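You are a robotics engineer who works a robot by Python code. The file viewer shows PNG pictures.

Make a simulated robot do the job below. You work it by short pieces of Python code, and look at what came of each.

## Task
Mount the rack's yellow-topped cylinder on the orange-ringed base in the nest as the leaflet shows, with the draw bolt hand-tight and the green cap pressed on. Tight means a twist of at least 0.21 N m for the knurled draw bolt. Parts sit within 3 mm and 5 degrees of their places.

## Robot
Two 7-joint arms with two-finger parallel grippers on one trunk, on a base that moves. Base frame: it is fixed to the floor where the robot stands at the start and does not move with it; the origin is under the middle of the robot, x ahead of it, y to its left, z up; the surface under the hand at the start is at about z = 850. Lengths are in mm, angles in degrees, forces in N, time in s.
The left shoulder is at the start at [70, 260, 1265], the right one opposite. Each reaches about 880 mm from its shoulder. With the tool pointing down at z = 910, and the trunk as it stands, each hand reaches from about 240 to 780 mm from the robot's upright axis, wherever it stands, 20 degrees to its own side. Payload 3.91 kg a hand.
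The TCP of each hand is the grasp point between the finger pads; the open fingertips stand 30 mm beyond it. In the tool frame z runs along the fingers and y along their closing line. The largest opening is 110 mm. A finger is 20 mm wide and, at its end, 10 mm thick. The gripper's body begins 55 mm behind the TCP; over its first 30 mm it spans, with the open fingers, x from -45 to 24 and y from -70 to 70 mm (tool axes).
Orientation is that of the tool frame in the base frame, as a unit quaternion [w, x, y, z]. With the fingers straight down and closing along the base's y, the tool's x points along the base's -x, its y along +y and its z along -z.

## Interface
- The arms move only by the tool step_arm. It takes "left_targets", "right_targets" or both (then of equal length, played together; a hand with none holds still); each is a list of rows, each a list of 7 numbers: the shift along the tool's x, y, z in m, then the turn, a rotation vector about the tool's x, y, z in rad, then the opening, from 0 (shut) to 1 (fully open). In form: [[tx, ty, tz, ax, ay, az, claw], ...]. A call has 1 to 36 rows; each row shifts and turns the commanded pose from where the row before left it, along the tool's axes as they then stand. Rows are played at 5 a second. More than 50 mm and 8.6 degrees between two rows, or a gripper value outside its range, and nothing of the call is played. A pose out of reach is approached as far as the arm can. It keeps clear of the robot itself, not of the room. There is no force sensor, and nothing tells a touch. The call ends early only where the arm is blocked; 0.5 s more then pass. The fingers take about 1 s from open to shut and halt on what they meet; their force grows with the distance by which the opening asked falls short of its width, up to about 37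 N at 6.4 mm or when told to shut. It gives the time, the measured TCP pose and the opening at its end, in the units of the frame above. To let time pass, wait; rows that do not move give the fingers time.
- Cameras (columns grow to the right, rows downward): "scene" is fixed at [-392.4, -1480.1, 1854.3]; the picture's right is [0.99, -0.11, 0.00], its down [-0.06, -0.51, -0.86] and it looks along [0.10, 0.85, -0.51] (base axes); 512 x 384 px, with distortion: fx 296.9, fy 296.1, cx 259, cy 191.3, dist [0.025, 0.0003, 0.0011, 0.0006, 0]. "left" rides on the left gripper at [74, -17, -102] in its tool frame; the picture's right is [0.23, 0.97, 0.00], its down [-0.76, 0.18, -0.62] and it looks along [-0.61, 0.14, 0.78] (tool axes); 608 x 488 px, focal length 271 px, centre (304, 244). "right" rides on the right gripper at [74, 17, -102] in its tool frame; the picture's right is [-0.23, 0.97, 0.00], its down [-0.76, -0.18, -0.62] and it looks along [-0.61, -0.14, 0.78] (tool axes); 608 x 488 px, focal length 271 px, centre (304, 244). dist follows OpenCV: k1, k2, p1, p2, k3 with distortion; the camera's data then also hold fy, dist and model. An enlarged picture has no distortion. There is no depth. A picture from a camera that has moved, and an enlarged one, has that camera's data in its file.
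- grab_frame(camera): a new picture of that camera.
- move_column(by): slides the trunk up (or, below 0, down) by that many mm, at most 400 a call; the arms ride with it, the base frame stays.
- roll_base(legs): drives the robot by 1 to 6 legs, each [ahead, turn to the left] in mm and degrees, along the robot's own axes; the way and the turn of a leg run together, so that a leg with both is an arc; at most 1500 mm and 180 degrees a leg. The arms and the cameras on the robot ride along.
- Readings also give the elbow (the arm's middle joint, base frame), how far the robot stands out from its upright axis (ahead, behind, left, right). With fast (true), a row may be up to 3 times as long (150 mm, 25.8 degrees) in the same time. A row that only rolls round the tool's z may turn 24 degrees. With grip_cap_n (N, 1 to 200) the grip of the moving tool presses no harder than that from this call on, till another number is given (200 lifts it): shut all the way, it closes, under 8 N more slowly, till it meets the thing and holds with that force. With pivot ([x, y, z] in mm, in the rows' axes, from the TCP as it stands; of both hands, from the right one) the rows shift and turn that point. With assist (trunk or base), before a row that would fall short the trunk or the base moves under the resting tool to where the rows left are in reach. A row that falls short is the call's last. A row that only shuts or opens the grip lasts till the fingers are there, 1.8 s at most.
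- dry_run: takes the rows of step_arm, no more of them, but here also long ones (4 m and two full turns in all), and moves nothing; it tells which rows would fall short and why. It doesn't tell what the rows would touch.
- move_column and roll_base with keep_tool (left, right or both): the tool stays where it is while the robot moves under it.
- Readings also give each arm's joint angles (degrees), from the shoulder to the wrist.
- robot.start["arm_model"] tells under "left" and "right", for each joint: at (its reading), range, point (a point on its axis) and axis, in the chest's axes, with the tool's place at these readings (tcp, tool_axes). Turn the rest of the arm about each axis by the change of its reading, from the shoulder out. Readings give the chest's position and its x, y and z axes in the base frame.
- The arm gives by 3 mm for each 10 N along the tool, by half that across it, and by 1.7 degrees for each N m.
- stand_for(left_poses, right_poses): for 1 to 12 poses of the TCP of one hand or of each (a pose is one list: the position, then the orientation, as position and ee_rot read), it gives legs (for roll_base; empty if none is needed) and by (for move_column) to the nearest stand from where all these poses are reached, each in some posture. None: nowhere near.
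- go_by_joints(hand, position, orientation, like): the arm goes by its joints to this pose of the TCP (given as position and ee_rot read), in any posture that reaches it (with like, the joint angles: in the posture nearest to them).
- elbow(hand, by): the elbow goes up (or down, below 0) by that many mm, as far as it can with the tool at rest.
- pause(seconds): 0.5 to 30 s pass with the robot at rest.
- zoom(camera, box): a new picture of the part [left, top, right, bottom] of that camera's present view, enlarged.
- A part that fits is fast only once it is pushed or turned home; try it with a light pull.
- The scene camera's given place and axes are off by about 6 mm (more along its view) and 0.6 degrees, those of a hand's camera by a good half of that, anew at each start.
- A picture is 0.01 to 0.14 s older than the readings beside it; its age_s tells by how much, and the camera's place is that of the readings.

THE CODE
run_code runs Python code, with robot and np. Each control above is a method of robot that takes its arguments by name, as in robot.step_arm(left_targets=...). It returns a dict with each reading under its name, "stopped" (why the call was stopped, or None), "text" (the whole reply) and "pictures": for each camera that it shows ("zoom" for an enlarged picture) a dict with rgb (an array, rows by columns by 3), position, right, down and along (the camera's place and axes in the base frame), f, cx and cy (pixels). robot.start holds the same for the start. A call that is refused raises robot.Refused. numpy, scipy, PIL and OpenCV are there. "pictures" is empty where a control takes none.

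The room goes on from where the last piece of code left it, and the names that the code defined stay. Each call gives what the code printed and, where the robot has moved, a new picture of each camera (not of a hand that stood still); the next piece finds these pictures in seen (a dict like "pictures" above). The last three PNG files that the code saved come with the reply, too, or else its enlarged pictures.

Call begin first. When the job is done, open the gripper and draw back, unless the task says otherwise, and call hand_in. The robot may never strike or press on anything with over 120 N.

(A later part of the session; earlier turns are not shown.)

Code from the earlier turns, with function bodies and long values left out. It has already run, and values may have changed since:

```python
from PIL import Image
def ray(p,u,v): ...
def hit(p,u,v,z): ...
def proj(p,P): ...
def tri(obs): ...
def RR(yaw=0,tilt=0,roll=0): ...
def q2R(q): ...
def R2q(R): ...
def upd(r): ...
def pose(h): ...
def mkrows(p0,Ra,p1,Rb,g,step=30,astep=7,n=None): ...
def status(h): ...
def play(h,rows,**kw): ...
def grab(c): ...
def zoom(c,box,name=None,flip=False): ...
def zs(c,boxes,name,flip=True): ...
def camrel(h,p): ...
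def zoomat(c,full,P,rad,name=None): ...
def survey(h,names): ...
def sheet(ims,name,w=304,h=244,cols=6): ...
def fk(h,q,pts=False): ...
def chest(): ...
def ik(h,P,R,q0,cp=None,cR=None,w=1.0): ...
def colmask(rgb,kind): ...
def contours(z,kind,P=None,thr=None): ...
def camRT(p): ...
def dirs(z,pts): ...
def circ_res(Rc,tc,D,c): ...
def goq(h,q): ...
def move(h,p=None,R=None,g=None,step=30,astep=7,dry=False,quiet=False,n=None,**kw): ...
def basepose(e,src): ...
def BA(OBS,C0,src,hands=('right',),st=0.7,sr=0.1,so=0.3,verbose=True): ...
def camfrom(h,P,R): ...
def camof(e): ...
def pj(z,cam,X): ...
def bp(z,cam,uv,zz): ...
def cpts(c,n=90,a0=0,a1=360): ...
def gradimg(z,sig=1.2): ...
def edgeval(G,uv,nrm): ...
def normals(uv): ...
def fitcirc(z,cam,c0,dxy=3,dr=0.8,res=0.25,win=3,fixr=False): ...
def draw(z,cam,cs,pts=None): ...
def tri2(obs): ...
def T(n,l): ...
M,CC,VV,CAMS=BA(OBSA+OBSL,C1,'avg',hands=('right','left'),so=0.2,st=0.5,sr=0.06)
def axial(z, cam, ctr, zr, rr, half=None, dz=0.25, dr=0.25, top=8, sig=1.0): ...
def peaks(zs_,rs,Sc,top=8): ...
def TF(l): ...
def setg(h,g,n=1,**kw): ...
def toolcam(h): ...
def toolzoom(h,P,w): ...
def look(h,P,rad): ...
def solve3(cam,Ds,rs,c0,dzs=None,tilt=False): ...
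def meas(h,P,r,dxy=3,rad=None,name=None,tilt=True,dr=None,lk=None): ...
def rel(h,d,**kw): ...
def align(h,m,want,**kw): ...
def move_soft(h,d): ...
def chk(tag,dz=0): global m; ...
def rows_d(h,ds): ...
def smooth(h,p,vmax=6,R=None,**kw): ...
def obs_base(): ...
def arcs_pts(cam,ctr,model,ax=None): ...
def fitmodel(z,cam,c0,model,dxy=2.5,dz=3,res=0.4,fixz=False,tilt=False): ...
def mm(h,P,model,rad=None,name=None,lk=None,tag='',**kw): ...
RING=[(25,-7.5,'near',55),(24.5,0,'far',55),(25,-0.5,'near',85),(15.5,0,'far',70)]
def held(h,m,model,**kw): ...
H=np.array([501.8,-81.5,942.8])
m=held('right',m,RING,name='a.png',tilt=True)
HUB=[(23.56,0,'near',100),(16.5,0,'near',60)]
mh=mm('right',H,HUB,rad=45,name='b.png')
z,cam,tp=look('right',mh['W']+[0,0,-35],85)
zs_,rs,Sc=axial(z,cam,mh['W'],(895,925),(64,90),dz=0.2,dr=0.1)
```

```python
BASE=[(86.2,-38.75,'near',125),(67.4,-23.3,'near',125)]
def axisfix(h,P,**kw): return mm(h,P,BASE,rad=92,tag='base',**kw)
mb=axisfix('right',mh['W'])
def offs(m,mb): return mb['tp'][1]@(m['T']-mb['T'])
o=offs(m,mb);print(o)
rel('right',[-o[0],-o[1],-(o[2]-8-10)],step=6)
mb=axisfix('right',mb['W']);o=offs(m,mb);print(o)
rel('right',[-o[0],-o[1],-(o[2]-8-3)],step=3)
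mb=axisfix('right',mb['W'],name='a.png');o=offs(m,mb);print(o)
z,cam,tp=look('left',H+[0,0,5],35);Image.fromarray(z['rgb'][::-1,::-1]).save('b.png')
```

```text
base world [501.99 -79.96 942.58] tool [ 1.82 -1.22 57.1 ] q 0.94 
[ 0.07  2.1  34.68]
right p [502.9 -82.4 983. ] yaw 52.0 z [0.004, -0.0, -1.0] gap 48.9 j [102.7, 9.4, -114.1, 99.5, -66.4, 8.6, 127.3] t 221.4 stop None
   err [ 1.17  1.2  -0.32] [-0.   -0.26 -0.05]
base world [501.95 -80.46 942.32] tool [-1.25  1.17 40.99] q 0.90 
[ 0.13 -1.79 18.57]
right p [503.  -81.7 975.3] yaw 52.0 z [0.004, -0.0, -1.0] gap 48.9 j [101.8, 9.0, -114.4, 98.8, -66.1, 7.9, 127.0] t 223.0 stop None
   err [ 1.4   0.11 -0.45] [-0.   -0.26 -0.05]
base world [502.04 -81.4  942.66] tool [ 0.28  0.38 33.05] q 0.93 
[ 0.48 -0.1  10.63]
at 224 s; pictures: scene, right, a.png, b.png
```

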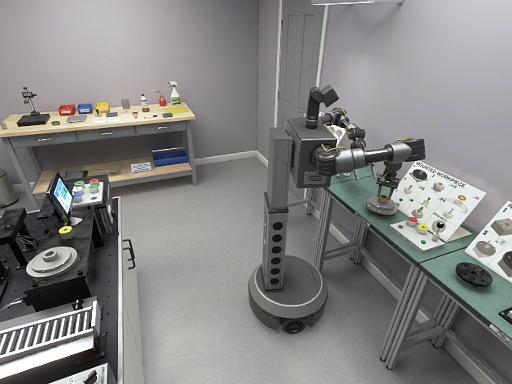

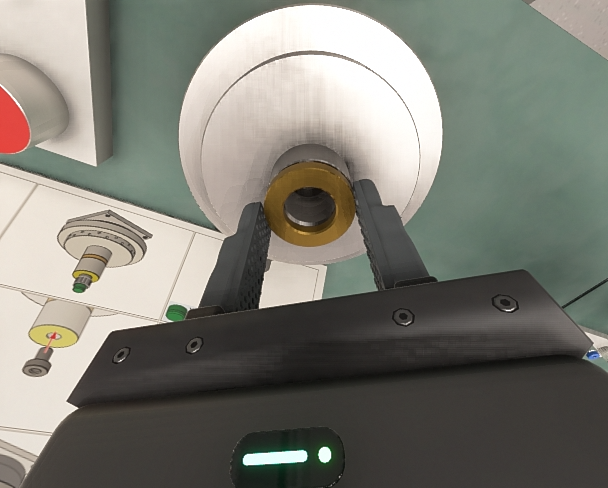

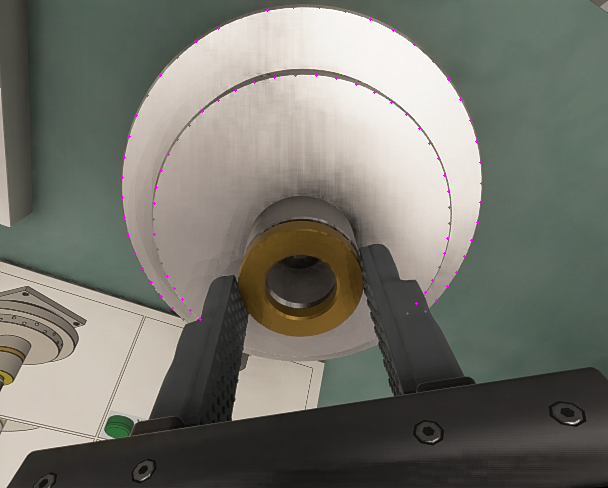

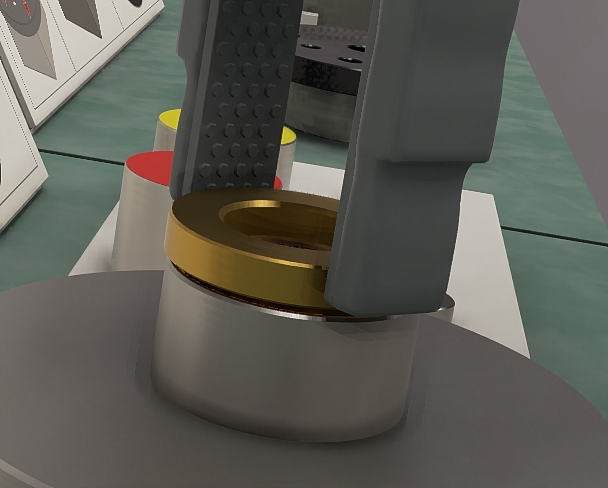

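```python
rel('right',[-0.4,0.1,-2.9],step=1.5)
m=held('right',m,RING)
mb=axisfix('right',mb['W']);o=offs(m,mb);print(o)
z,cam,tp=look('left',H+[0,0,5],35);Image.fromarray(z['rgb'][::-1,::-1]).save('b.png')
```

```text
right p [502.2 -80.9 974.1] yaw 52.0 z [0.004, -0.0, -1.0] gap 48.9 j [101.6, 9.0, -114.5, 98.7, -66.1, 7.7, 127.0] t 224.7 stop None
   err [1.   0.81 1.25] [-0.   -0.26 -0.05]
 world [501.67 -80.32 951.62] tool [-0.03 -0.09 22.57] q 0.85 
base world [501.24 -80.53 942.47] tool [ 0.42  0.15 31.71] q 0.90 
[0.43 0.21 9.14]
at 227 s; pictures: scene, b.png
```

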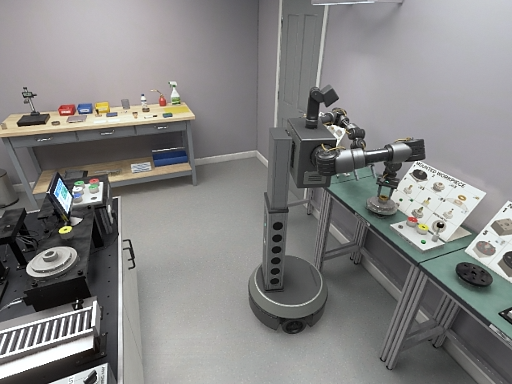

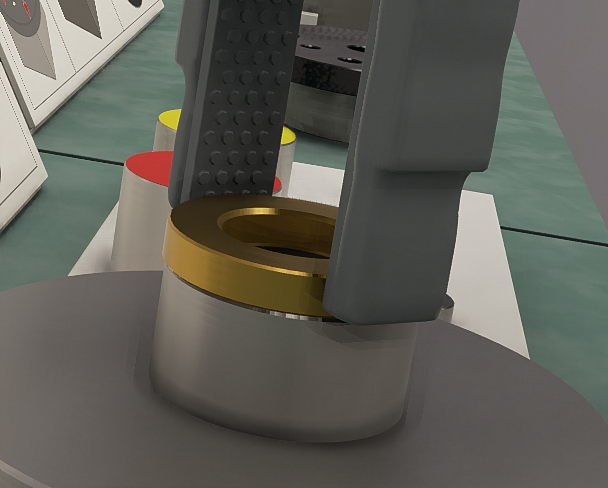

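```python
rel('right',[-0.3,-0.1,-1.2],step=1.5)
m=held('right',m,RING)
mb=axisfix('right',mb['W']);o=offs(m,mb);print(o)
if np.hypot(*o[:2])<0.9 and o[2]<9.3:
    setg('right',0.65,3);rel('right',[0,0,40],step=8)
    m=mm('right',mb['W']+[0,0,8],RING,name='a.png');mb=axisfix('right',mb['W']);print(offs(m,mb))
z,cam,tp=look('left',H+[0,0,5],35);Image.fromarray(z['rgb'][::-1,::-1]).save('b.png')
```

```text
right p [502.1 -80.9 974.1] yaw 52.0 z [0.004, -0.0, -1.0] gap 48.9 j [101.6, 9.0, -114.4, 98.8, -66.1, 7.7, 127.0] t 227.1 stop None
   err [1.2  0.91 2.45] [-0.   -0.26 -0.05]
 world [501.6  -80.26 951.55] tool [-0.03 -0.12 22.6 ] q 0.83 
base world [501.28 -80.55 942.58] tool [ 0.42 -0.   31.58] q 0.93 
[0.32 0.3  8.97]
right p [ 502.8  -81.5 1012.4] yaw 51.8 z [0.005, -0.002, -1.0] gap 71.8 j [105.9, 9.8, -112.8, 100.6, -67.6, 11.5, 128.1] t 231.2 stop None
   err [1.9  0.31 0.75] [-0.11 -0.31 -0.15]
 world [501.92 -80.68 951.78] tool [-0.92  0.98 60.65] q 0.78 
base world [501.61 -80.9  942.5 ] tool [-0.52  0.99 69.83] q 0.90 
[0.2  0.32 9.18]
at 233 s; pictures: scene, right, a.png, b.png
```

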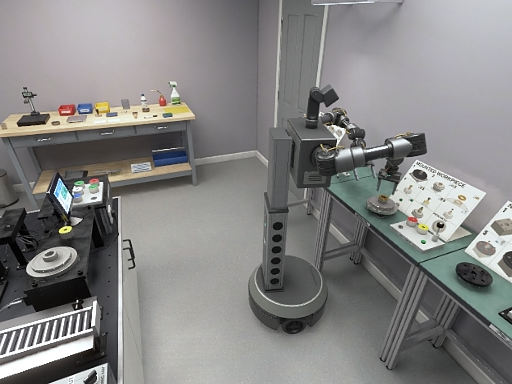

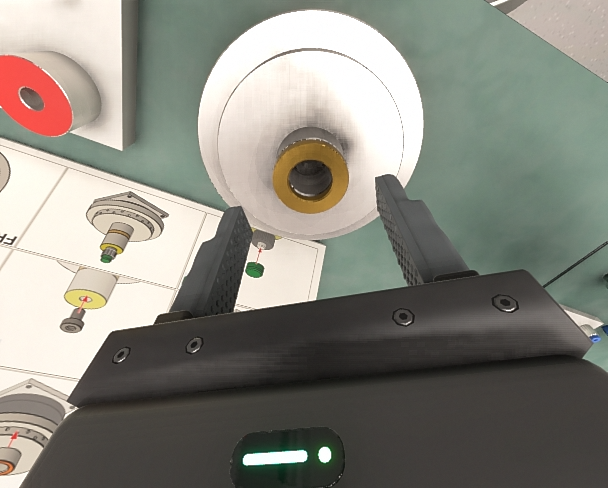

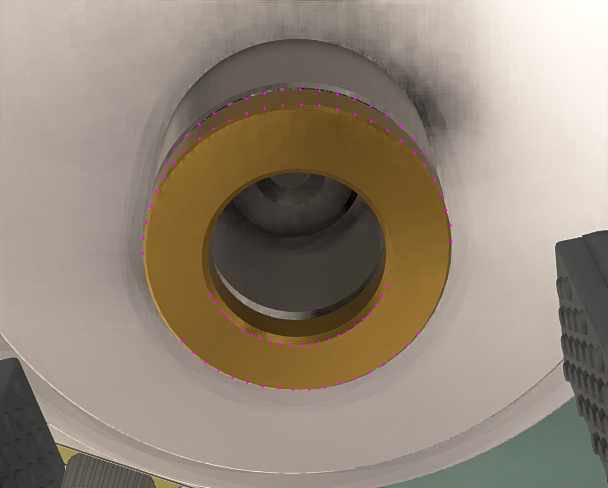

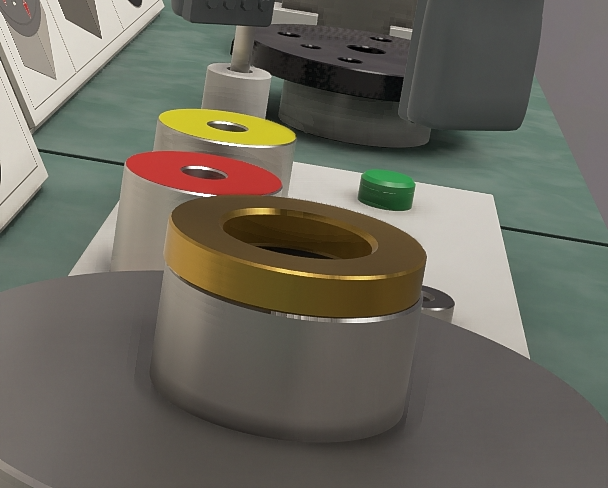

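```python
Y=CC['yellow'][:3]
rel('right',[0,0,25])
move('right',[Y[0],Y[1],1035],RR(80),g=0.64)
move('right',[Y[0],Y[1],965],step=15)
YEL=[(24.5,0,'near',179),(7.55,0,'near',179)]
m=mm('right',Y,YEL,name='a.png',tilt=True)
```

```text
right p [ 503.   -82.6 1036.3] yaw 51.8 z [0.007, -0.001, -1.0] gap 71.8 j [108.2, 10.4, -111.3, 101.2, -69.1, 13.8, 128.2] t 233.5 stop None
   err [ 2.1  -0.79 -0.35] [-0.06 -0.41 -0.15]
right p [ 607.4 -322.9 1034.8] yaw 80.0 z [0.001, -0.004, -1.0] gap 70.9 j [111.4, 28.7, -128.3, 79.6, -66.0, 23.0, 59.6] t 236.0 stop None
   err [-0.74 -0.84 -0.2 ] [-0.25 -0.06  0.02]
right p [ 608.1 -322.7  965.4] yaw 79.9 z [0.001, -0.004, -1.0] gap 70.9 j [102.7, 29.0, -125.9, 77.3, -63.3, 16.9, 58.8] t 237.5 stop None
   err [-0.04 -0.64  0.4 ] [-0.25 -0.06 -0.14]
 world [ 608.25 -322.65  911.08] tool [ 0.23 -0.07 54.59] q 0.94 tilt [0.05 0.09]
at 238 s; pictures: scene, right, a.png
```

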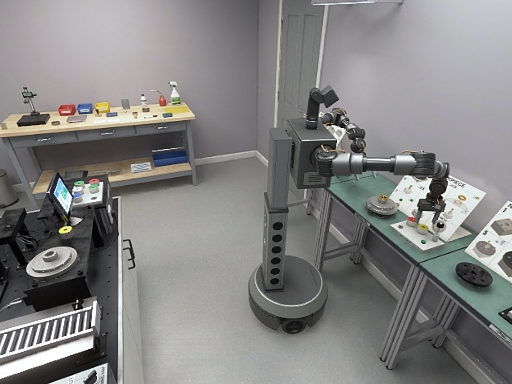

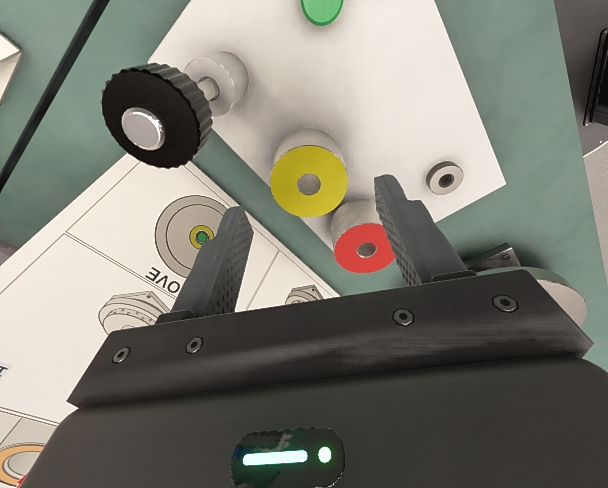

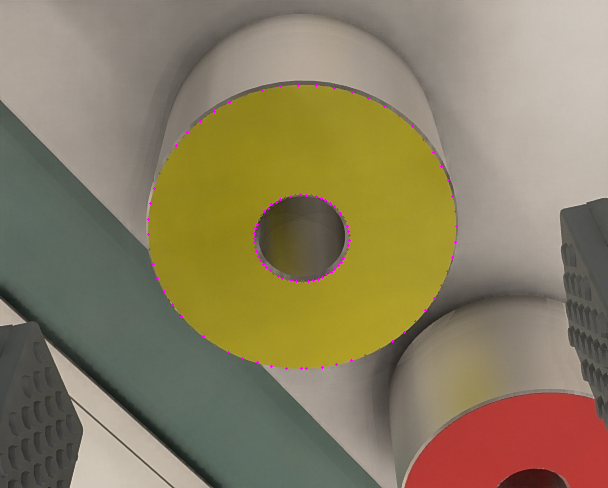

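```python
LB1=look('right',[647,-392.8,958],24)
align('right',m,[0.1,0,15],step=8)
m=mm('right',m['W'],YEL)
align('right',m,[0.1,0,3.5],step=4)
m=mm('right',m['W'],YEL)
if abs(m['T'][0])>0.8 or abs(m['T'][1])>1.0:
    align('right',m,[0.1,0,3.5]);m=mm('right',m['W'],YEL)
setg('right',0.5);setg('right',0.0,3,grip_cap_n=200);status('right')
m=mm('right',m['W'],YEL,tilt=True)
move_soft('right',[0,0,9]);m=held('right',m,YEL,tilt=True)
rel('right',[0,0,36],step=3);m=held('right',m,YEL,name='a.png',tilt=True)
z,cam,tp=look('left',m['W']+[0,0,-25],45);Image.fromarray(z['rgb'][::-1,::-1]).save('b.png')
```

```text
shift [  0.14  -0.3  -39.59]
right p [ 609.5 -320.   926.2] yaw 79.9 z [0.001, -0.004, -1.0] gap 70.9 j [98.0, 28.3, -125.9, 74.8, -60.6, 14.7, 58.2] t 239.8 stop None
   err [1.22 2.36 0.79] [-0.25 -0.06 -0.14]
 world [ 608.03 -321.61  910.96] tool [ 1.56 -0.1  14.91] q 0.95 
shift [ -0.13  -1.5  -11.4 ]
right p [ 609.  -322.   916.1] yaw 79.9 z [0.001, -0.004, -1.0] gap 70.9 j [96.8, 28.3, -126.0, 74.0, -59.8, 14.1, 57.7] t 241.4 stop None
   err [0.85 1.86 2.09] [-0.25 -0.06 -0.14]
 world [ 607.89 -321.87  912.34] tool [-1.18 -0.1   3.4 ] q 0.97 
shift [0.32 1.24 0.1 ]
right p [ 608.1 -321.8  914.2] yaw 79.9 z [0.001, -0.004, -1.0] gap 70.9 j [96.8, 28.2, -126.0, 74.0, -59.8, 14.1, 57.8] t 242.6 stop None
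   err [-0.37  0.82  0.09] [-0.25 -0.06 -0.14]
 world [ 607.65 -321.75  910.44] tool [-0.12  0.04  4.35] q 0.97 
right p [ 608.3 -322.6  914.8] yaw 79.9 z [0.003, 0.003, -1.0] gap 49.4 j [96.7, 28.5, -125.8, 73.9, -59.7, 14.3, 57.6] t 245.0 stop None
 world [ 607.93 -322.33  911.59] tool [ 0.01 -0.03  3.68] q 0.92 tilt [ 0.   -0.31]
 world [ 608.5  -322.53  920.04] tool [ 0.07 -0.    3.58] q 0.92 tilt [ 0.14 -0.31]
right p [ 609.7 -321.3  960. ] yaw 79.9 z [0.0, 0.006, -1.0] gap 49.4 j [101.4, 29.5, -124.3, 76.4, -63.9, 16.2, 57.8] t 251.0 stop None
   err [1.23 1.32 0.89] [ 0.32 -0.03 -0.14]
 world [ 608.71 -321.93  956.53] tool [0.12 0.01 3.47] q 0.96 tilt [ 0.21 -0.35]
at 252 s; pictures: scene, right, a.png, b.png
```

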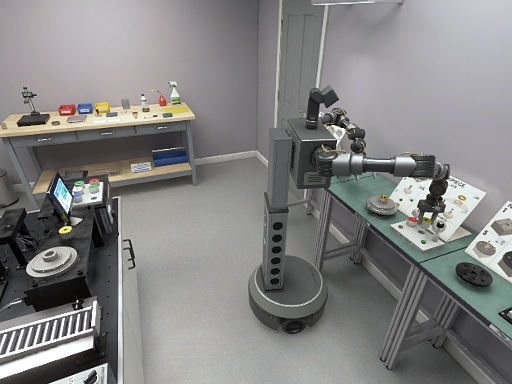

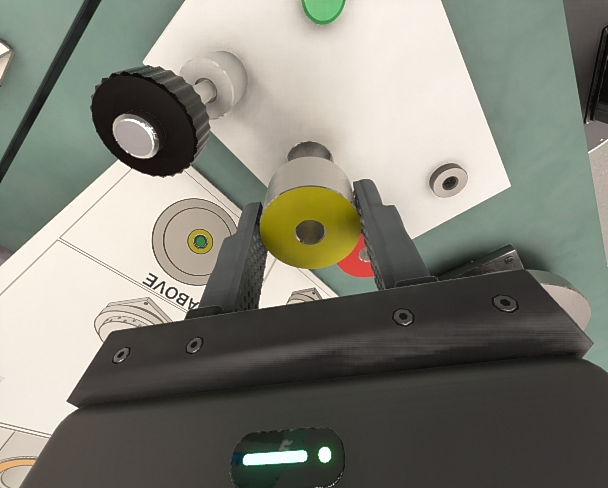

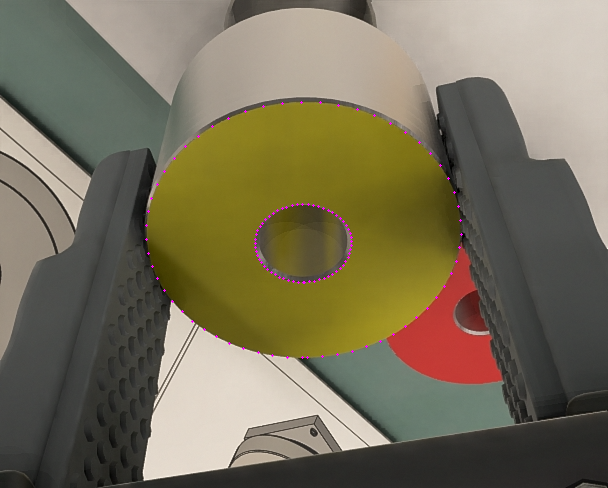

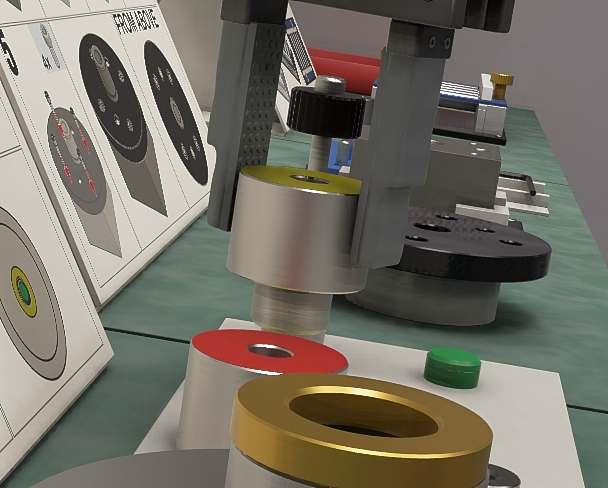

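```python
rel('right',[0,0,75],step=10)
smooth('right',[501,-82,1034],vmax=18)
m=held('right',m,YEL,tilt=True);status('right')
mb=axisfix('right',[501.8,-81,942.5],name='a.png');o=offs(m,mb);print(o)
z,cam,tp=look('left',H+[0,0,45],55);Image.fromarray(z['rgb'][::-1,::-1]).save('b.png')
zs_,rs,Sc=axial(z,cam,m['W'],(m['W'][2]-62,m['W'][2]-30),(11,26),half=70,dr=0.2,dz=0.2);print([(round(a-m['W'][2],2),b,c) for a,b,c in peaks(zs_,rs,Sc,6)])
```

```text
right p [ 610.1 -322.9 1035.3] yaw 79.9 z [0.0, 0.006, -1.0] gap 49.4 j [108.9, 30.0, -122.3, 78.0, -70.9, 20.6, 56.9] t 254.4 stop None
   err [ 1.63 -0.28  1.19] [ 0.32 -0.03 -0.14]
 world [ 501.9   -80.84 1031.71] tool [0.14 0.01 3.47] q 0.97 tilt [ 0.07 -0.25]
right p [ 502.6  -80.2 1035.4] yaw 79.9 z [0.003, 0.005, -1.0] gap 49.4 j [108.4, 10.2, -111.6, 101.0, -68.5, 14.2, 100.2] t 259.5 stop None
base world [501.57 -80.41 943.2 ] tool [ 0.25  0.6  91.98] q 0.96 
[ 0.38 -0.43 88.51]
[(np.float64(-38.8), 11.0, 4.13), (np.float64(-36.8), 24.0, 3.86), (np.float64(-36.2), 25.8, 3.8), (np.float64(-37.4), 20.8, 3.69), (np.float64(-62.0), 20.2, 3.66), (np.float64(-60.2), 11.0, 3.56)]
at 261 s; pictures: scene, right, a.png, b.png
```

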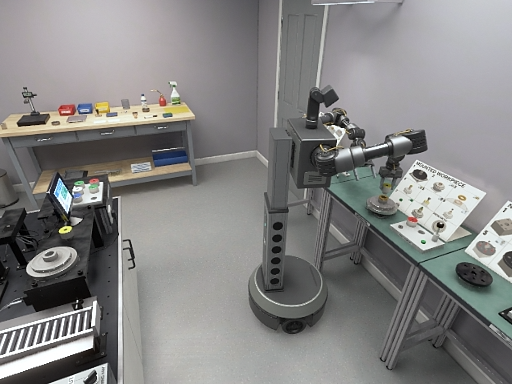

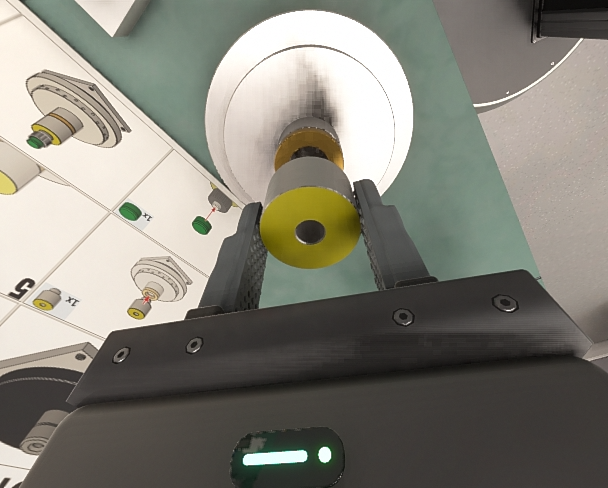

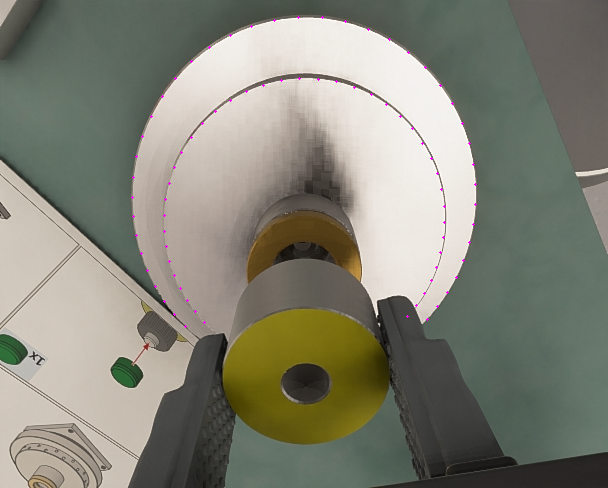

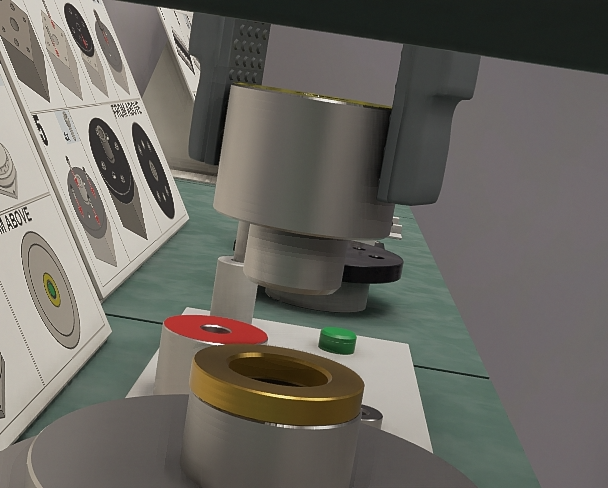

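```python
def side(P,rad=40,name='b.png'):
    z,cam,tp=look('left',P,rad);Image.fromarray(z['rgb'][::-1,::-1]).save(name);return z,cam,tp
rel('right',[0.1-o[0],-o[1],-22],step=5)
mb=axisfix('right',mb['W']);o=offs(m,mb);print(o)
for it in range(3):
    if np.hypot(o[0]-0.1,o[1])<0.5: break
    rel('right',[(0.1-o[0])*0.8,-o[1]*0.8,0],quiet=True)
    mb=axisfix('right',mb['W']);o=offs(m,mb);print(o)
_=side(H+[0,0,20],35)
```

```text
right p [ 501.2  -79.  1013.4] yaw 79.9 z [0.0, 0.006, -1.0] gap 49.4 j [106.0, 9.7, -112.4, 100.5, -67.7, 11.9, 100.1] t 261.9 stop None
   err [0.48 2.57 1.4 ] [ 0.32 -0.03 -0.14]
base world [501.32 -80.34 942.72] tool [ 1.16 -0.45 70.14] q 0.95 
[-0.35  0.78 66.67]
base world [501.32 -81.23 942.77] tool [ 0.31 -0.06 70.53] q 0.94 
[-0.16 -0.14 67.05]
at 264 s; pictures: scene, right, b.png
```

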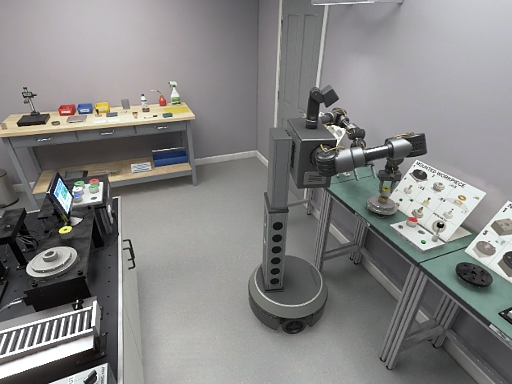

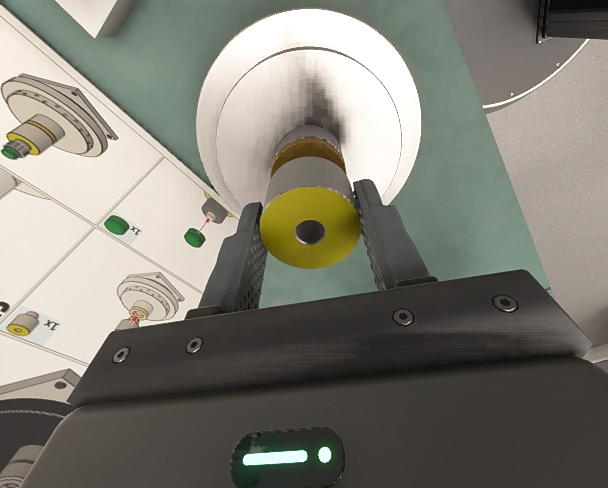

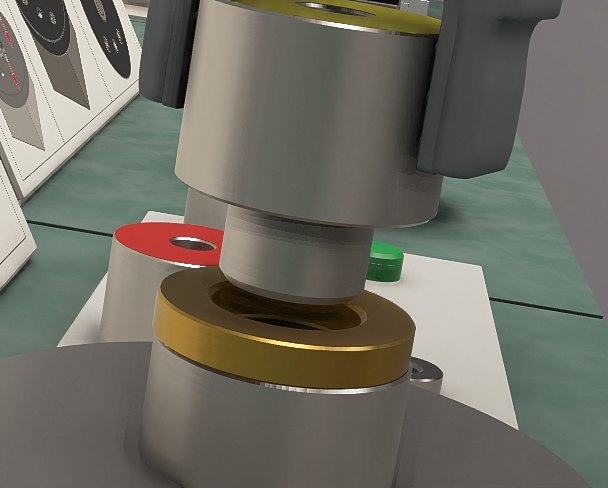

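```python
def descend(m,mb,zend,stepz=3,lagmax=3.5,gain=0.5,tgt=(0,0),maxn=20):
    o=offs(m,mb);zc=o[2]
    for k in range(maxn):
        dz=min(stepz,zc-zend)
        if dz<=0.01: break
        c=np.clip((np.array(tgt)-o[:2])*gain,-0.6,0.6)
        move_soft('right',[c[0],c[1],-dz]);zc-=dz
        mb=axisfix('right',mb['W']);o=offs(m,mb);print('   o',o,'lag %.1f'%(o[2]-zc))
        if o[2]-zc>lagmax: break
    return mb,o
mb,o=descend(m,mb,41.5)
m=held('right',m,YEL,tilt=True);print(offs(m,mb))
_=side(H+[0,0,20],40)
```

```text
base world [501.12 -81.23 943.81] tool [ 0.5  -0.42 66.64] q 0.94 
   o [-0.4   0.09 63.17] lag -0.9
base world [501.45 -80.54 942.72] tool [ 0.82  0.34 64.92] q 0.96 
   o [ 0.43  0.31 61.45] lag 0.4
base world [501.58 -80.43 942.53] tool [ 0.07  0.25 61.51] q 0.96 
   o [ 0.15 -0.33 58.03] lag -0.0
base world [501.08 -80.45 943.09] tool [-0.51  0.35 58.07] q 0.94 
   o [ 0.18 -0.96 54.6 ] lag -0.5
base world [501.51 -81.2  942.93] tool [ 0.33  0.07 54.83] q 0.93 
   o [-0.03  0.02 51.36] lag -0.7
base world [502.26 -81.02 942.31] tool [ 0.35 -0.36 52.24] q 0.88 
   o [-0.45  0.05 48.77] lag -0.3
base world [501.47 -80.86 943.09] tool [ 0.24  0.22 49.13] q 0.91 
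   o [ 0.18 -0.11 45.65] lag -0.4
base world [501.35 -81.21 942.49] tool [ 0.24 -0.11 48.45] q 0.90 
   o [-0.17  0.18 44.98] lag 1.9
base world [501.39 -81.15 942.54] tool [ 0.22 -0.12 48.4 ] q 0.89 
   o [-0.18  0.2  44.92] lag 3.4
 world [501.24 -80.89 987.39] tool [ 0.07 -0.01  3.56] q 0.98 tilt [0.08 0.2 ]
[-0.15  0.26 44.84]
at 278 s; pictures: scene, right, b.png
```

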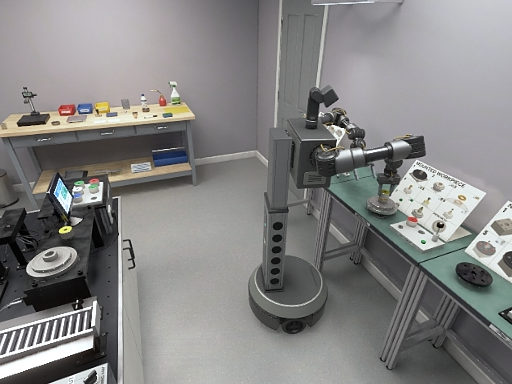

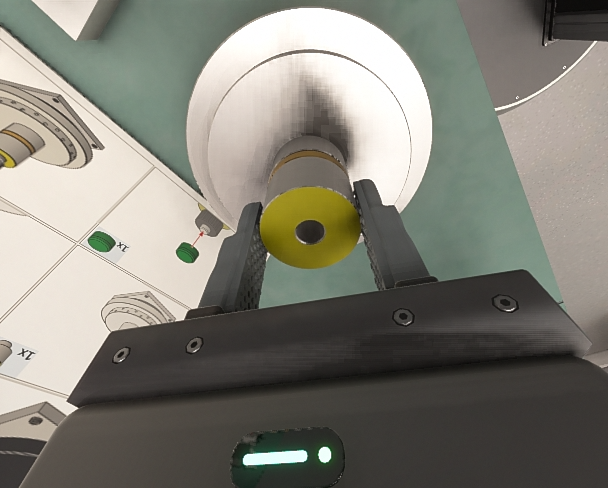

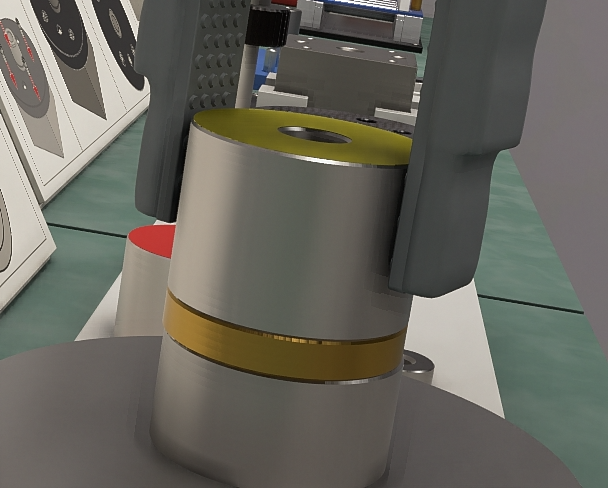

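```python
move_soft('right',[0,0,2.5])
setg('right',0.65,3);rel('right',[0,0,50],step=10)
mY=mm('right',[501.4,-81,987.4],YEL,tilt=True)
BU=CC['bush'][:3]
move('right',[BU[0],BU[1],1035],RR(80),g=0.4)
move('right',[BU[0],BU[1],935],step=15)
BUSH=[(11.5,0,'far',70),(12,-0.5,'near',80),(12,-7.5,'near',55),(5.55,0,'near',179)]
m=mm('right',BU,BUSH,name='a.png')
```

```text
right p [ 501.9  -81.2 1039.4] yaw 79.8 z [0.001, -0.002, -1.0] gap 71.3 j [108.9, 10.1, -111.3, 101.0, -69.2, 14.9, 100.3] t 280.7 stop None
   err [0.68 0.55 0.45] [-0.09 -0.07 -0.23]
 world [500.95 -79.92 987.79] tool [-1.09  0.56 51.83] q 0.97 tilt [0.42 0.3 ]
right p [ 519.8 -273.4 1036.6] yaw 80.0 z [0.0, 0.0, -1.0] gap 43.9 j [112.7, 34.1, -120.6, 105.8, -68.4, 13.2, 79.3] t 283.1 stop None
   err [ 0.7  -0.82  1.6 ] [0.   0.   0.02]
right p [ 519.1 -272.7  933.9] yaw 79.8 z [0.001, -0.004, -1.0] gap 43.9 j [101.7, 32.4, -124.0, 101.6, -61.2, 4.3, 77.5] t 284.9 stop None
   err [-0.   -0.12 -1.1 ] [-0.25 -0.06 -0.23]
 world [ 517.98 -273.48  884.04] tool [ 0.96  0.36 51.1 ] q 0.86
at 285 s; pictures: scene, right, a.png
```

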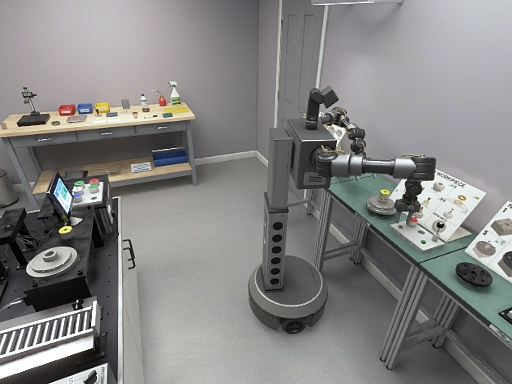

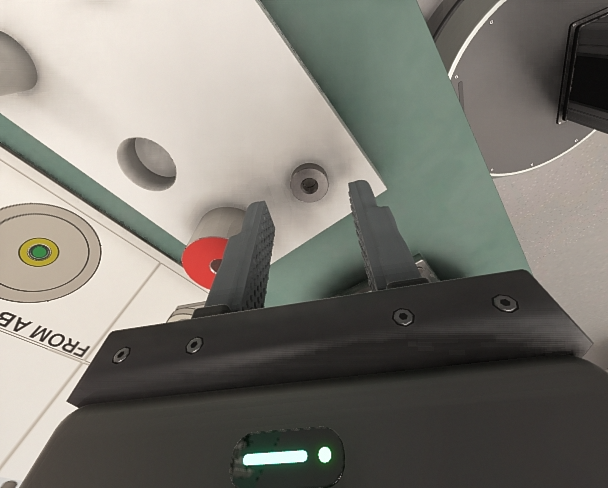

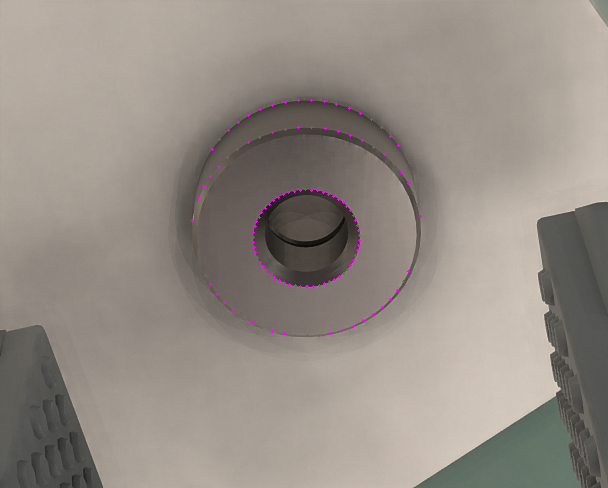

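```python
align('right',m,[0,0,28],step=6)
m=mm('right',m['W'],BUSH,dz=1.5)
for it in range(3):
    align('right',m,[0,0,21.9],step=3,quiet=True)
    m=mm('right',m['W'],BUSH,dz=1.5)
    if abs(m['T'][0])<0.7 and abs(m['T'][1])<0.7 and 21.2<m['T'][2]<22.7: break
setg('right',0.27);setg('right',0.0,3,grip_cap_n=20);status('right')
m=mm('right',m['W'],BUSH,dz=1.5)
move_soft('right',[0,0,9]);m=held('right',m,BUSH,dz=1.5)
rel('right',[0,0,26],step=3);m=held('right',m,BUSH,name='a.png',tilt=True,dz=1.5)
```

```text
shift [ -0.48  -0.94 -23.1 ]
right p [ 520.6 -271.8  913.4] yaw 79.9 z [-0.0, -0.003, -1.0] gap 43.9 j [99.0, 32.1, -124.3, 100.1, -59.8, 2.5, 76.5] t 286.6 stop None
   err [1.98 1.72 1.5 ] [-0.16  0.01 -0.14]
 world [ 519.8  -272.05  884.48] tool [ 0.44  0.14 29.03] q 0.84 
shift [-0.2  -0.43 -7.13]
 world [ 518.7  -272.51  884.4 ] tool [-0.61 -0.21 21.27] q 0.83 
right p [ 519.5 -273.6  905.1] yaw 79.8 z [-0.002, -0.001, -1.0] gap 22.8 j [98.0, 32.1, -124.4, 99.6, -59.3, 1.8, 76.1] t 290.3 stop None
 world [ 518.58 -272.3   884.32] tool [-0.86 -0.06 21.23] q 0.88 
 world [ 518.61 -272.36  892.81] tool [-0.82 -0.04 21.16] q 0.88 
right p [ 520.7 -275.8  939.9] yaw 79.8 z [-0.002, -0.004, -1.0] gap 22.8 j [101.5, 32.9, -123.6, 101.7, -61.6, 4.1, 77.2] t 295.6 stop None
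   err [ 2.28 -1.84  0.13] [-0.24  0.1  -0.23]
 world [ 519.46 -274.14  919.07] tool [-0.88 -0.06 21.25] q 0.89 tilt [-0.16 -0.34]
at 297 s; pictures: scene, right, a.png
```

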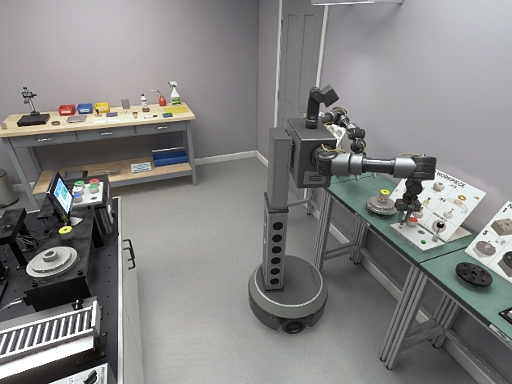

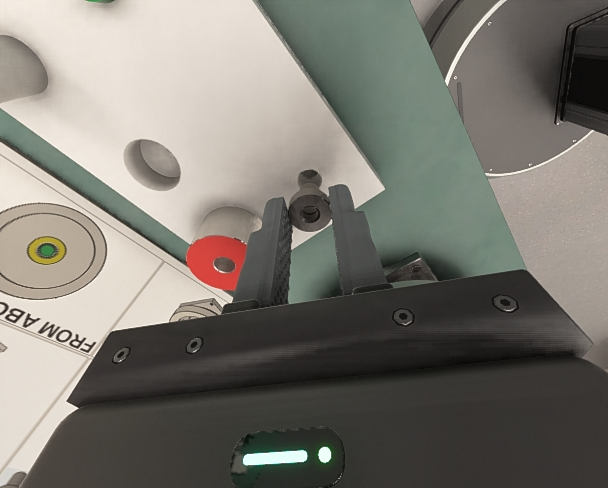

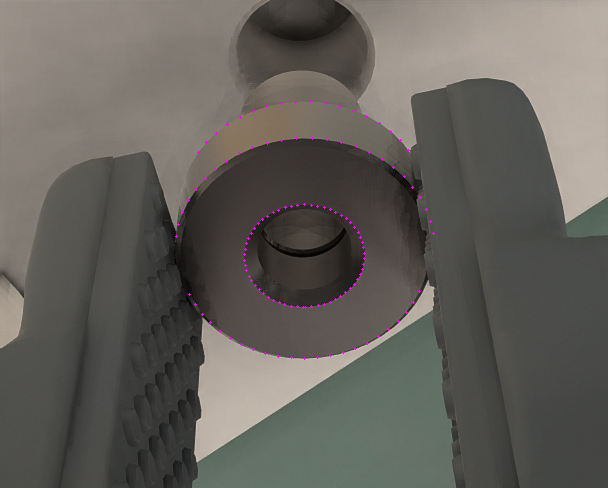

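```python
rel('left',[0,0,45],step=15)
rel('right',[0,0,120],step=15)
smooth('right',[501,-82,1058],vmax=18)
m=held('right',m,BUSH,tilt=True,dz=1.5);status('right')
YELN=[(24.5,0,'near',125),(7.55,0,'near',60)]
mY=mm('right',[501.3,-80.8,987.5],YELN,name='a.png');print(offs(m,mY))
mb=axisfix('right',[501.8,-81,942.5]);o=offs(m,mb);print(o)
_=side(H+[0,0,70],40)
```

```text
left p [ 449.6   87.9 1057.1] yaw -79.7 z [0.119, -0.657, -0.745] gap 110.0 j [96.3, 41.7, -102.1, 126.8, -39.0, -3.9, 92.9] t 297.7 stop None
   err [-0.4 -2.1  2.1] [0.13 0.06 0.33]
right p [ 517.4 -272.  1059.1] yaw 79.8 z [0.001, -0.002, -1.0] gap 22.8 j [115.4, 34.3, -119.4, 106.2, -70.5, 15.9, 79.4] t 299.8 stop None
   err [-1.02  1.96 -0.67] [-0.09 -0.07 -0.23]
 world [ 500.09  -79.47 1037.95] tool [-0.84 -0.05 21.18] q 0.84 tilt [-0.24 -0.13]
right p [ 501.   -79.9 1058.9] yaw 79.8 z [-0.002, -0.001, -1.0] gap 22.8 j [111.4, 10.1, -110.8, 101.4, -69.5, 17.3, 100.7] t 304.0 stop None
 world [501.23 -79.93 988.76] tool [-0.69 -1.26 70.43] q 0.84 
[-1.08  0.45 49.25]
base world [501.07 -80.4  943.26] tool [ -0.3   -1.28 115.93] q 1.00 
[-0.97  0.92 94.75]
at 306 s; pictures: scene, right, left, a.png, b.png
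```

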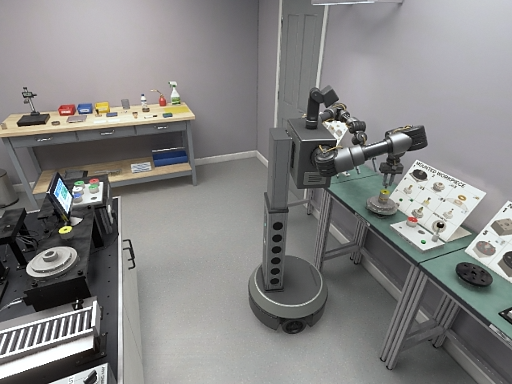

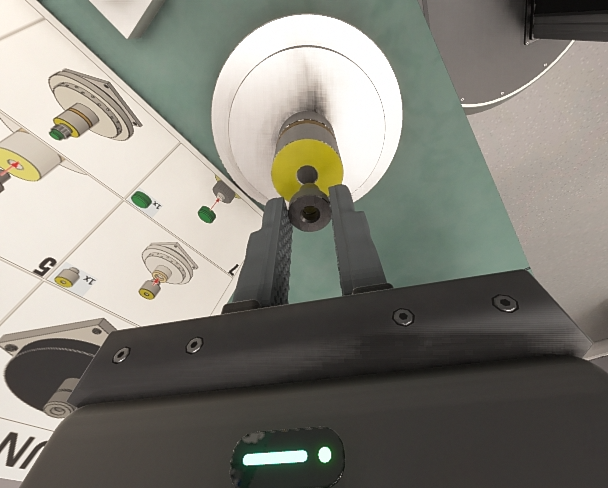

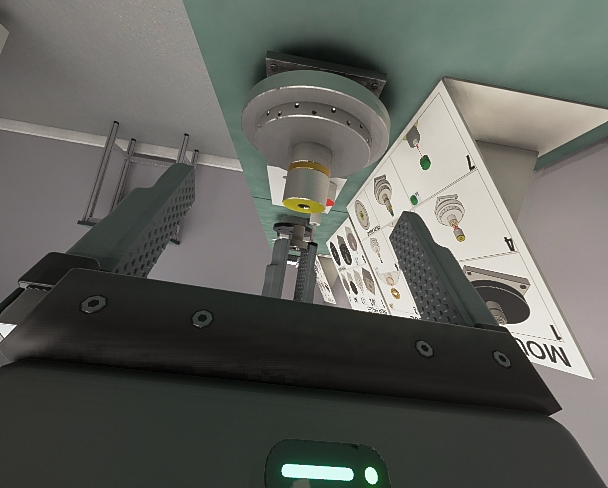

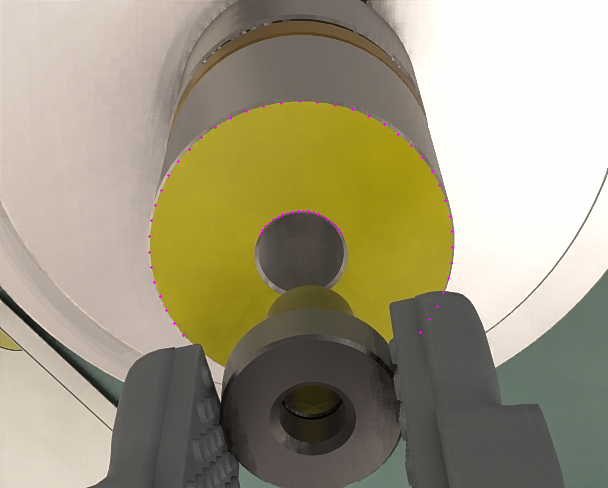

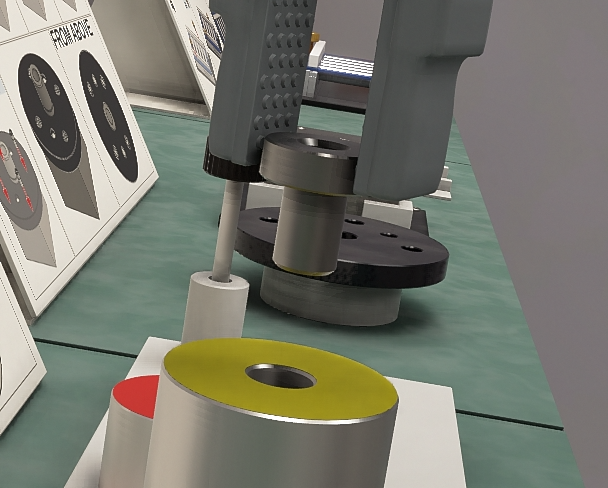

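```python
BUSH=[(12,-0.5,'near',85),(12,-0.5,'far',70),(12,-7.5,'near',55),(5.55,0,'near',179)]
m=held('right',m,BUSH,dz=1.5)
def yfix(P): return mm('right',P,YELN,tag='yel',dz=1.5)
mY=yfix(mY['W']);o=offs(m,mY);print(o)
rel('right',[-o[0],-o[1],-(o[2]-29)],step=5)
def centre(m,fix,mt,tol=0.4,n=4,tgt=(0,0)):
    for it in range(n+1):
        mt=fix(mt['W']);o=offs(m,mt);print('   o',o)
        e=o[:2]-np.array(tgt)
        if np.hypot(*e)<tol or it==n: break
        rel('right',[-e[0]*0.8,-e[1]*0.8,0],quiet=True)
    return mt,o
mY,o=centre(m,yfix,mY)
_=side(H+[0,0,55],30)
```

```text
world [ 500.15  -79.35 1037.73] tool [-0.97 -0.09 21.45] q 0.88 
yel world [501.12 -80.03 989.1 ] tool [-0.58 -1.22 70.08] q 0.84 
[-0.97  0.68 48.63]
right p [ 501.2  -80.6 1037.9] yaw 79.8 z [-0.002, -0.001, -1.0] gap 22.8 j [109.1, 10.0, -111.6, 101.0, -68.8, 15.1, 100.4] t 308.3 stop None
   err [-0.77  2.08 -0.47] [-0.07  0.09 -0.23]
yel world [500.81 -80.37 986.93] tool [-1.25 -0.09 50.83] q 0.79 
   o [-0.01 -0.23 29.38]
at 309 s; pictures: scene, right, b.png
```

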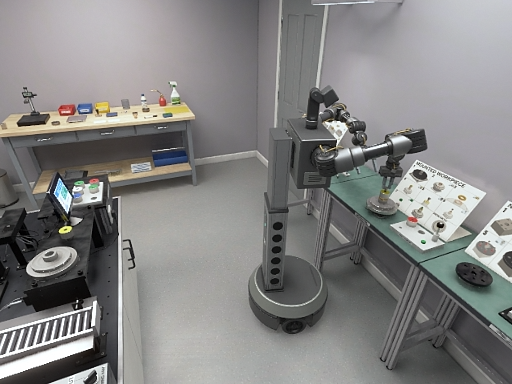

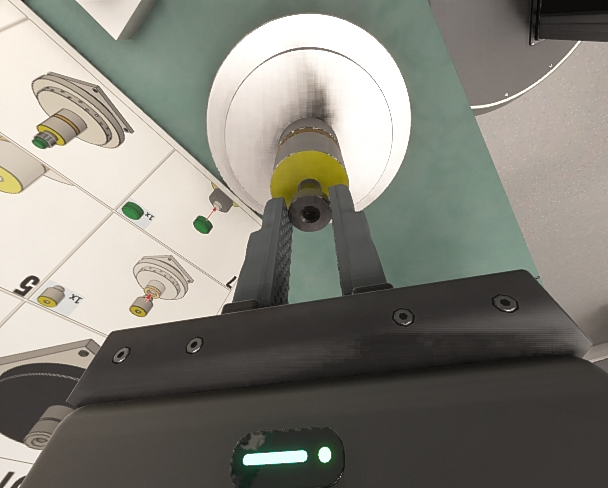

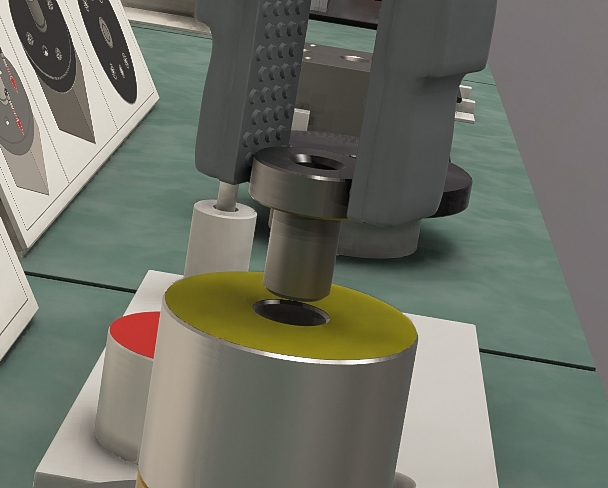

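```python
lk=look('left',H+[0,0,55],30)
yl=mm('left',mY['W'],YEL,lk=lk,dz=2,dxy=3)
z,cam,tp=lk
im=draw(z,cam,[np.r_[yl['W'],24.5],np.r_[yl['W'],7.55],np.r_[yl['W']+[0,0,o[2]-0.5],12],np.r_[yl['W']+[0,0,o[2]],5.55],np.r_[yl['W']+[0,0,o[2]-25],6.9]])
Image.fromarray(im[::-1,::-1]).resize((1216,976),Image.LANCZOS).save('b.png')
```

```text
world [501.71 -78.61 986.33] tool [-80.11  20.55 168.18] q 0.89
at 310 s; pictures: scene, b.png
```

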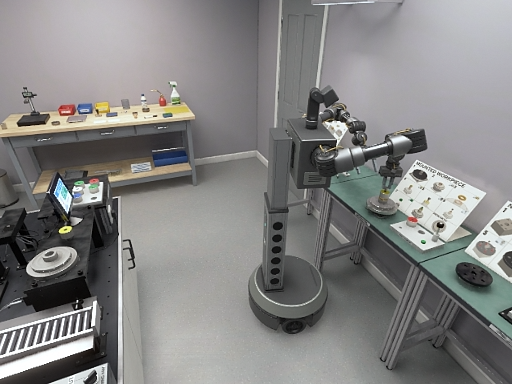

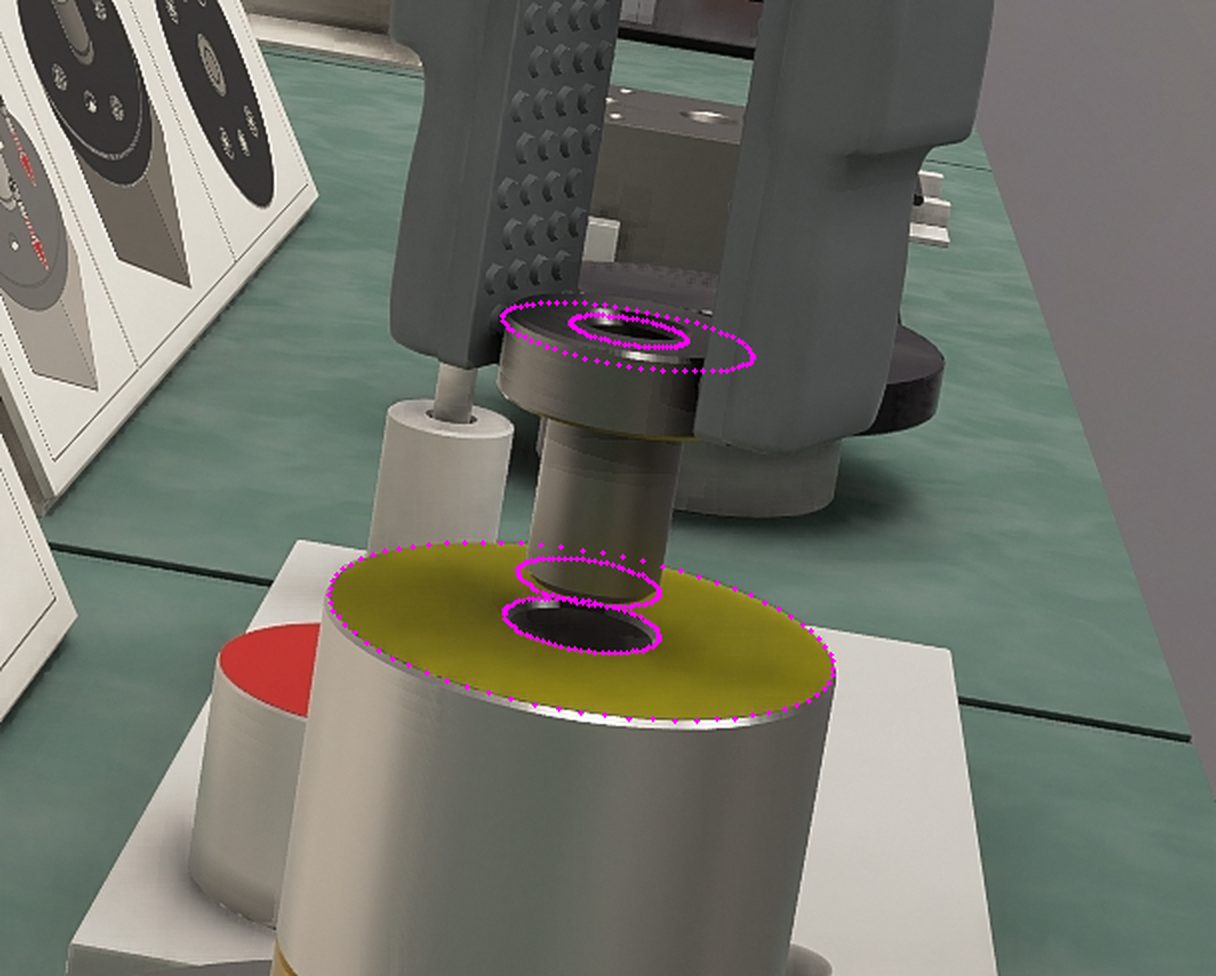

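```python
def descend(m,mt,fix,zend,stepz=3,lagmax=3.5,gain=0.5,tgt=(0,0),maxn=30):
    o=offs(m,mt);zc=o[2]
    for k in range(maxn):
        dz=min(stepz,zc-zend)
        if dz<=0.01: break
        c=np.clip((np.array(tgt)-o[:2])*gain,-0.6,0.6)
        move_soft('right',[c[0],c[1],-dz]);zc-=dz
        mt=fix(mt['W']);o=offs(m,mt);print('   o',o,'lag %.1f'%(o[2]-zc))
        if o[2]-zc>lagmax: break
    return mt,o
mY,o=descend(m,mY,yfix,22,stepz=2.5,lagmax=2.5,tgt=(0.3,0))
m=held('right',m,BUSH,dz=1.5)
_=side(H+[0,0,55],30)
```

```text
yel world [501.62 -80.75 988.25] tool [-0.73  0.65 48.73] q 0.77 
   o [ 0.8   0.17 27.28] lag 0.4
yel world [501.22 -80.9  987.76] tool [-0.55  0.91 46.18] q 0.79 
   o [ 1.05  0.28 24.73] lag 0.4
yel world [502.32 -81.06 987.72] tool [-1.05  0.31 44.51] q 0.79 
   o [ 0.4  -0.1  23.06] lag 1.1
 world [ 502.72  -81.15 1010.73] tool [-0.99 -0.09 21.5 ] q 0.94
at 315 s; pictures: scene, right, b.png
```

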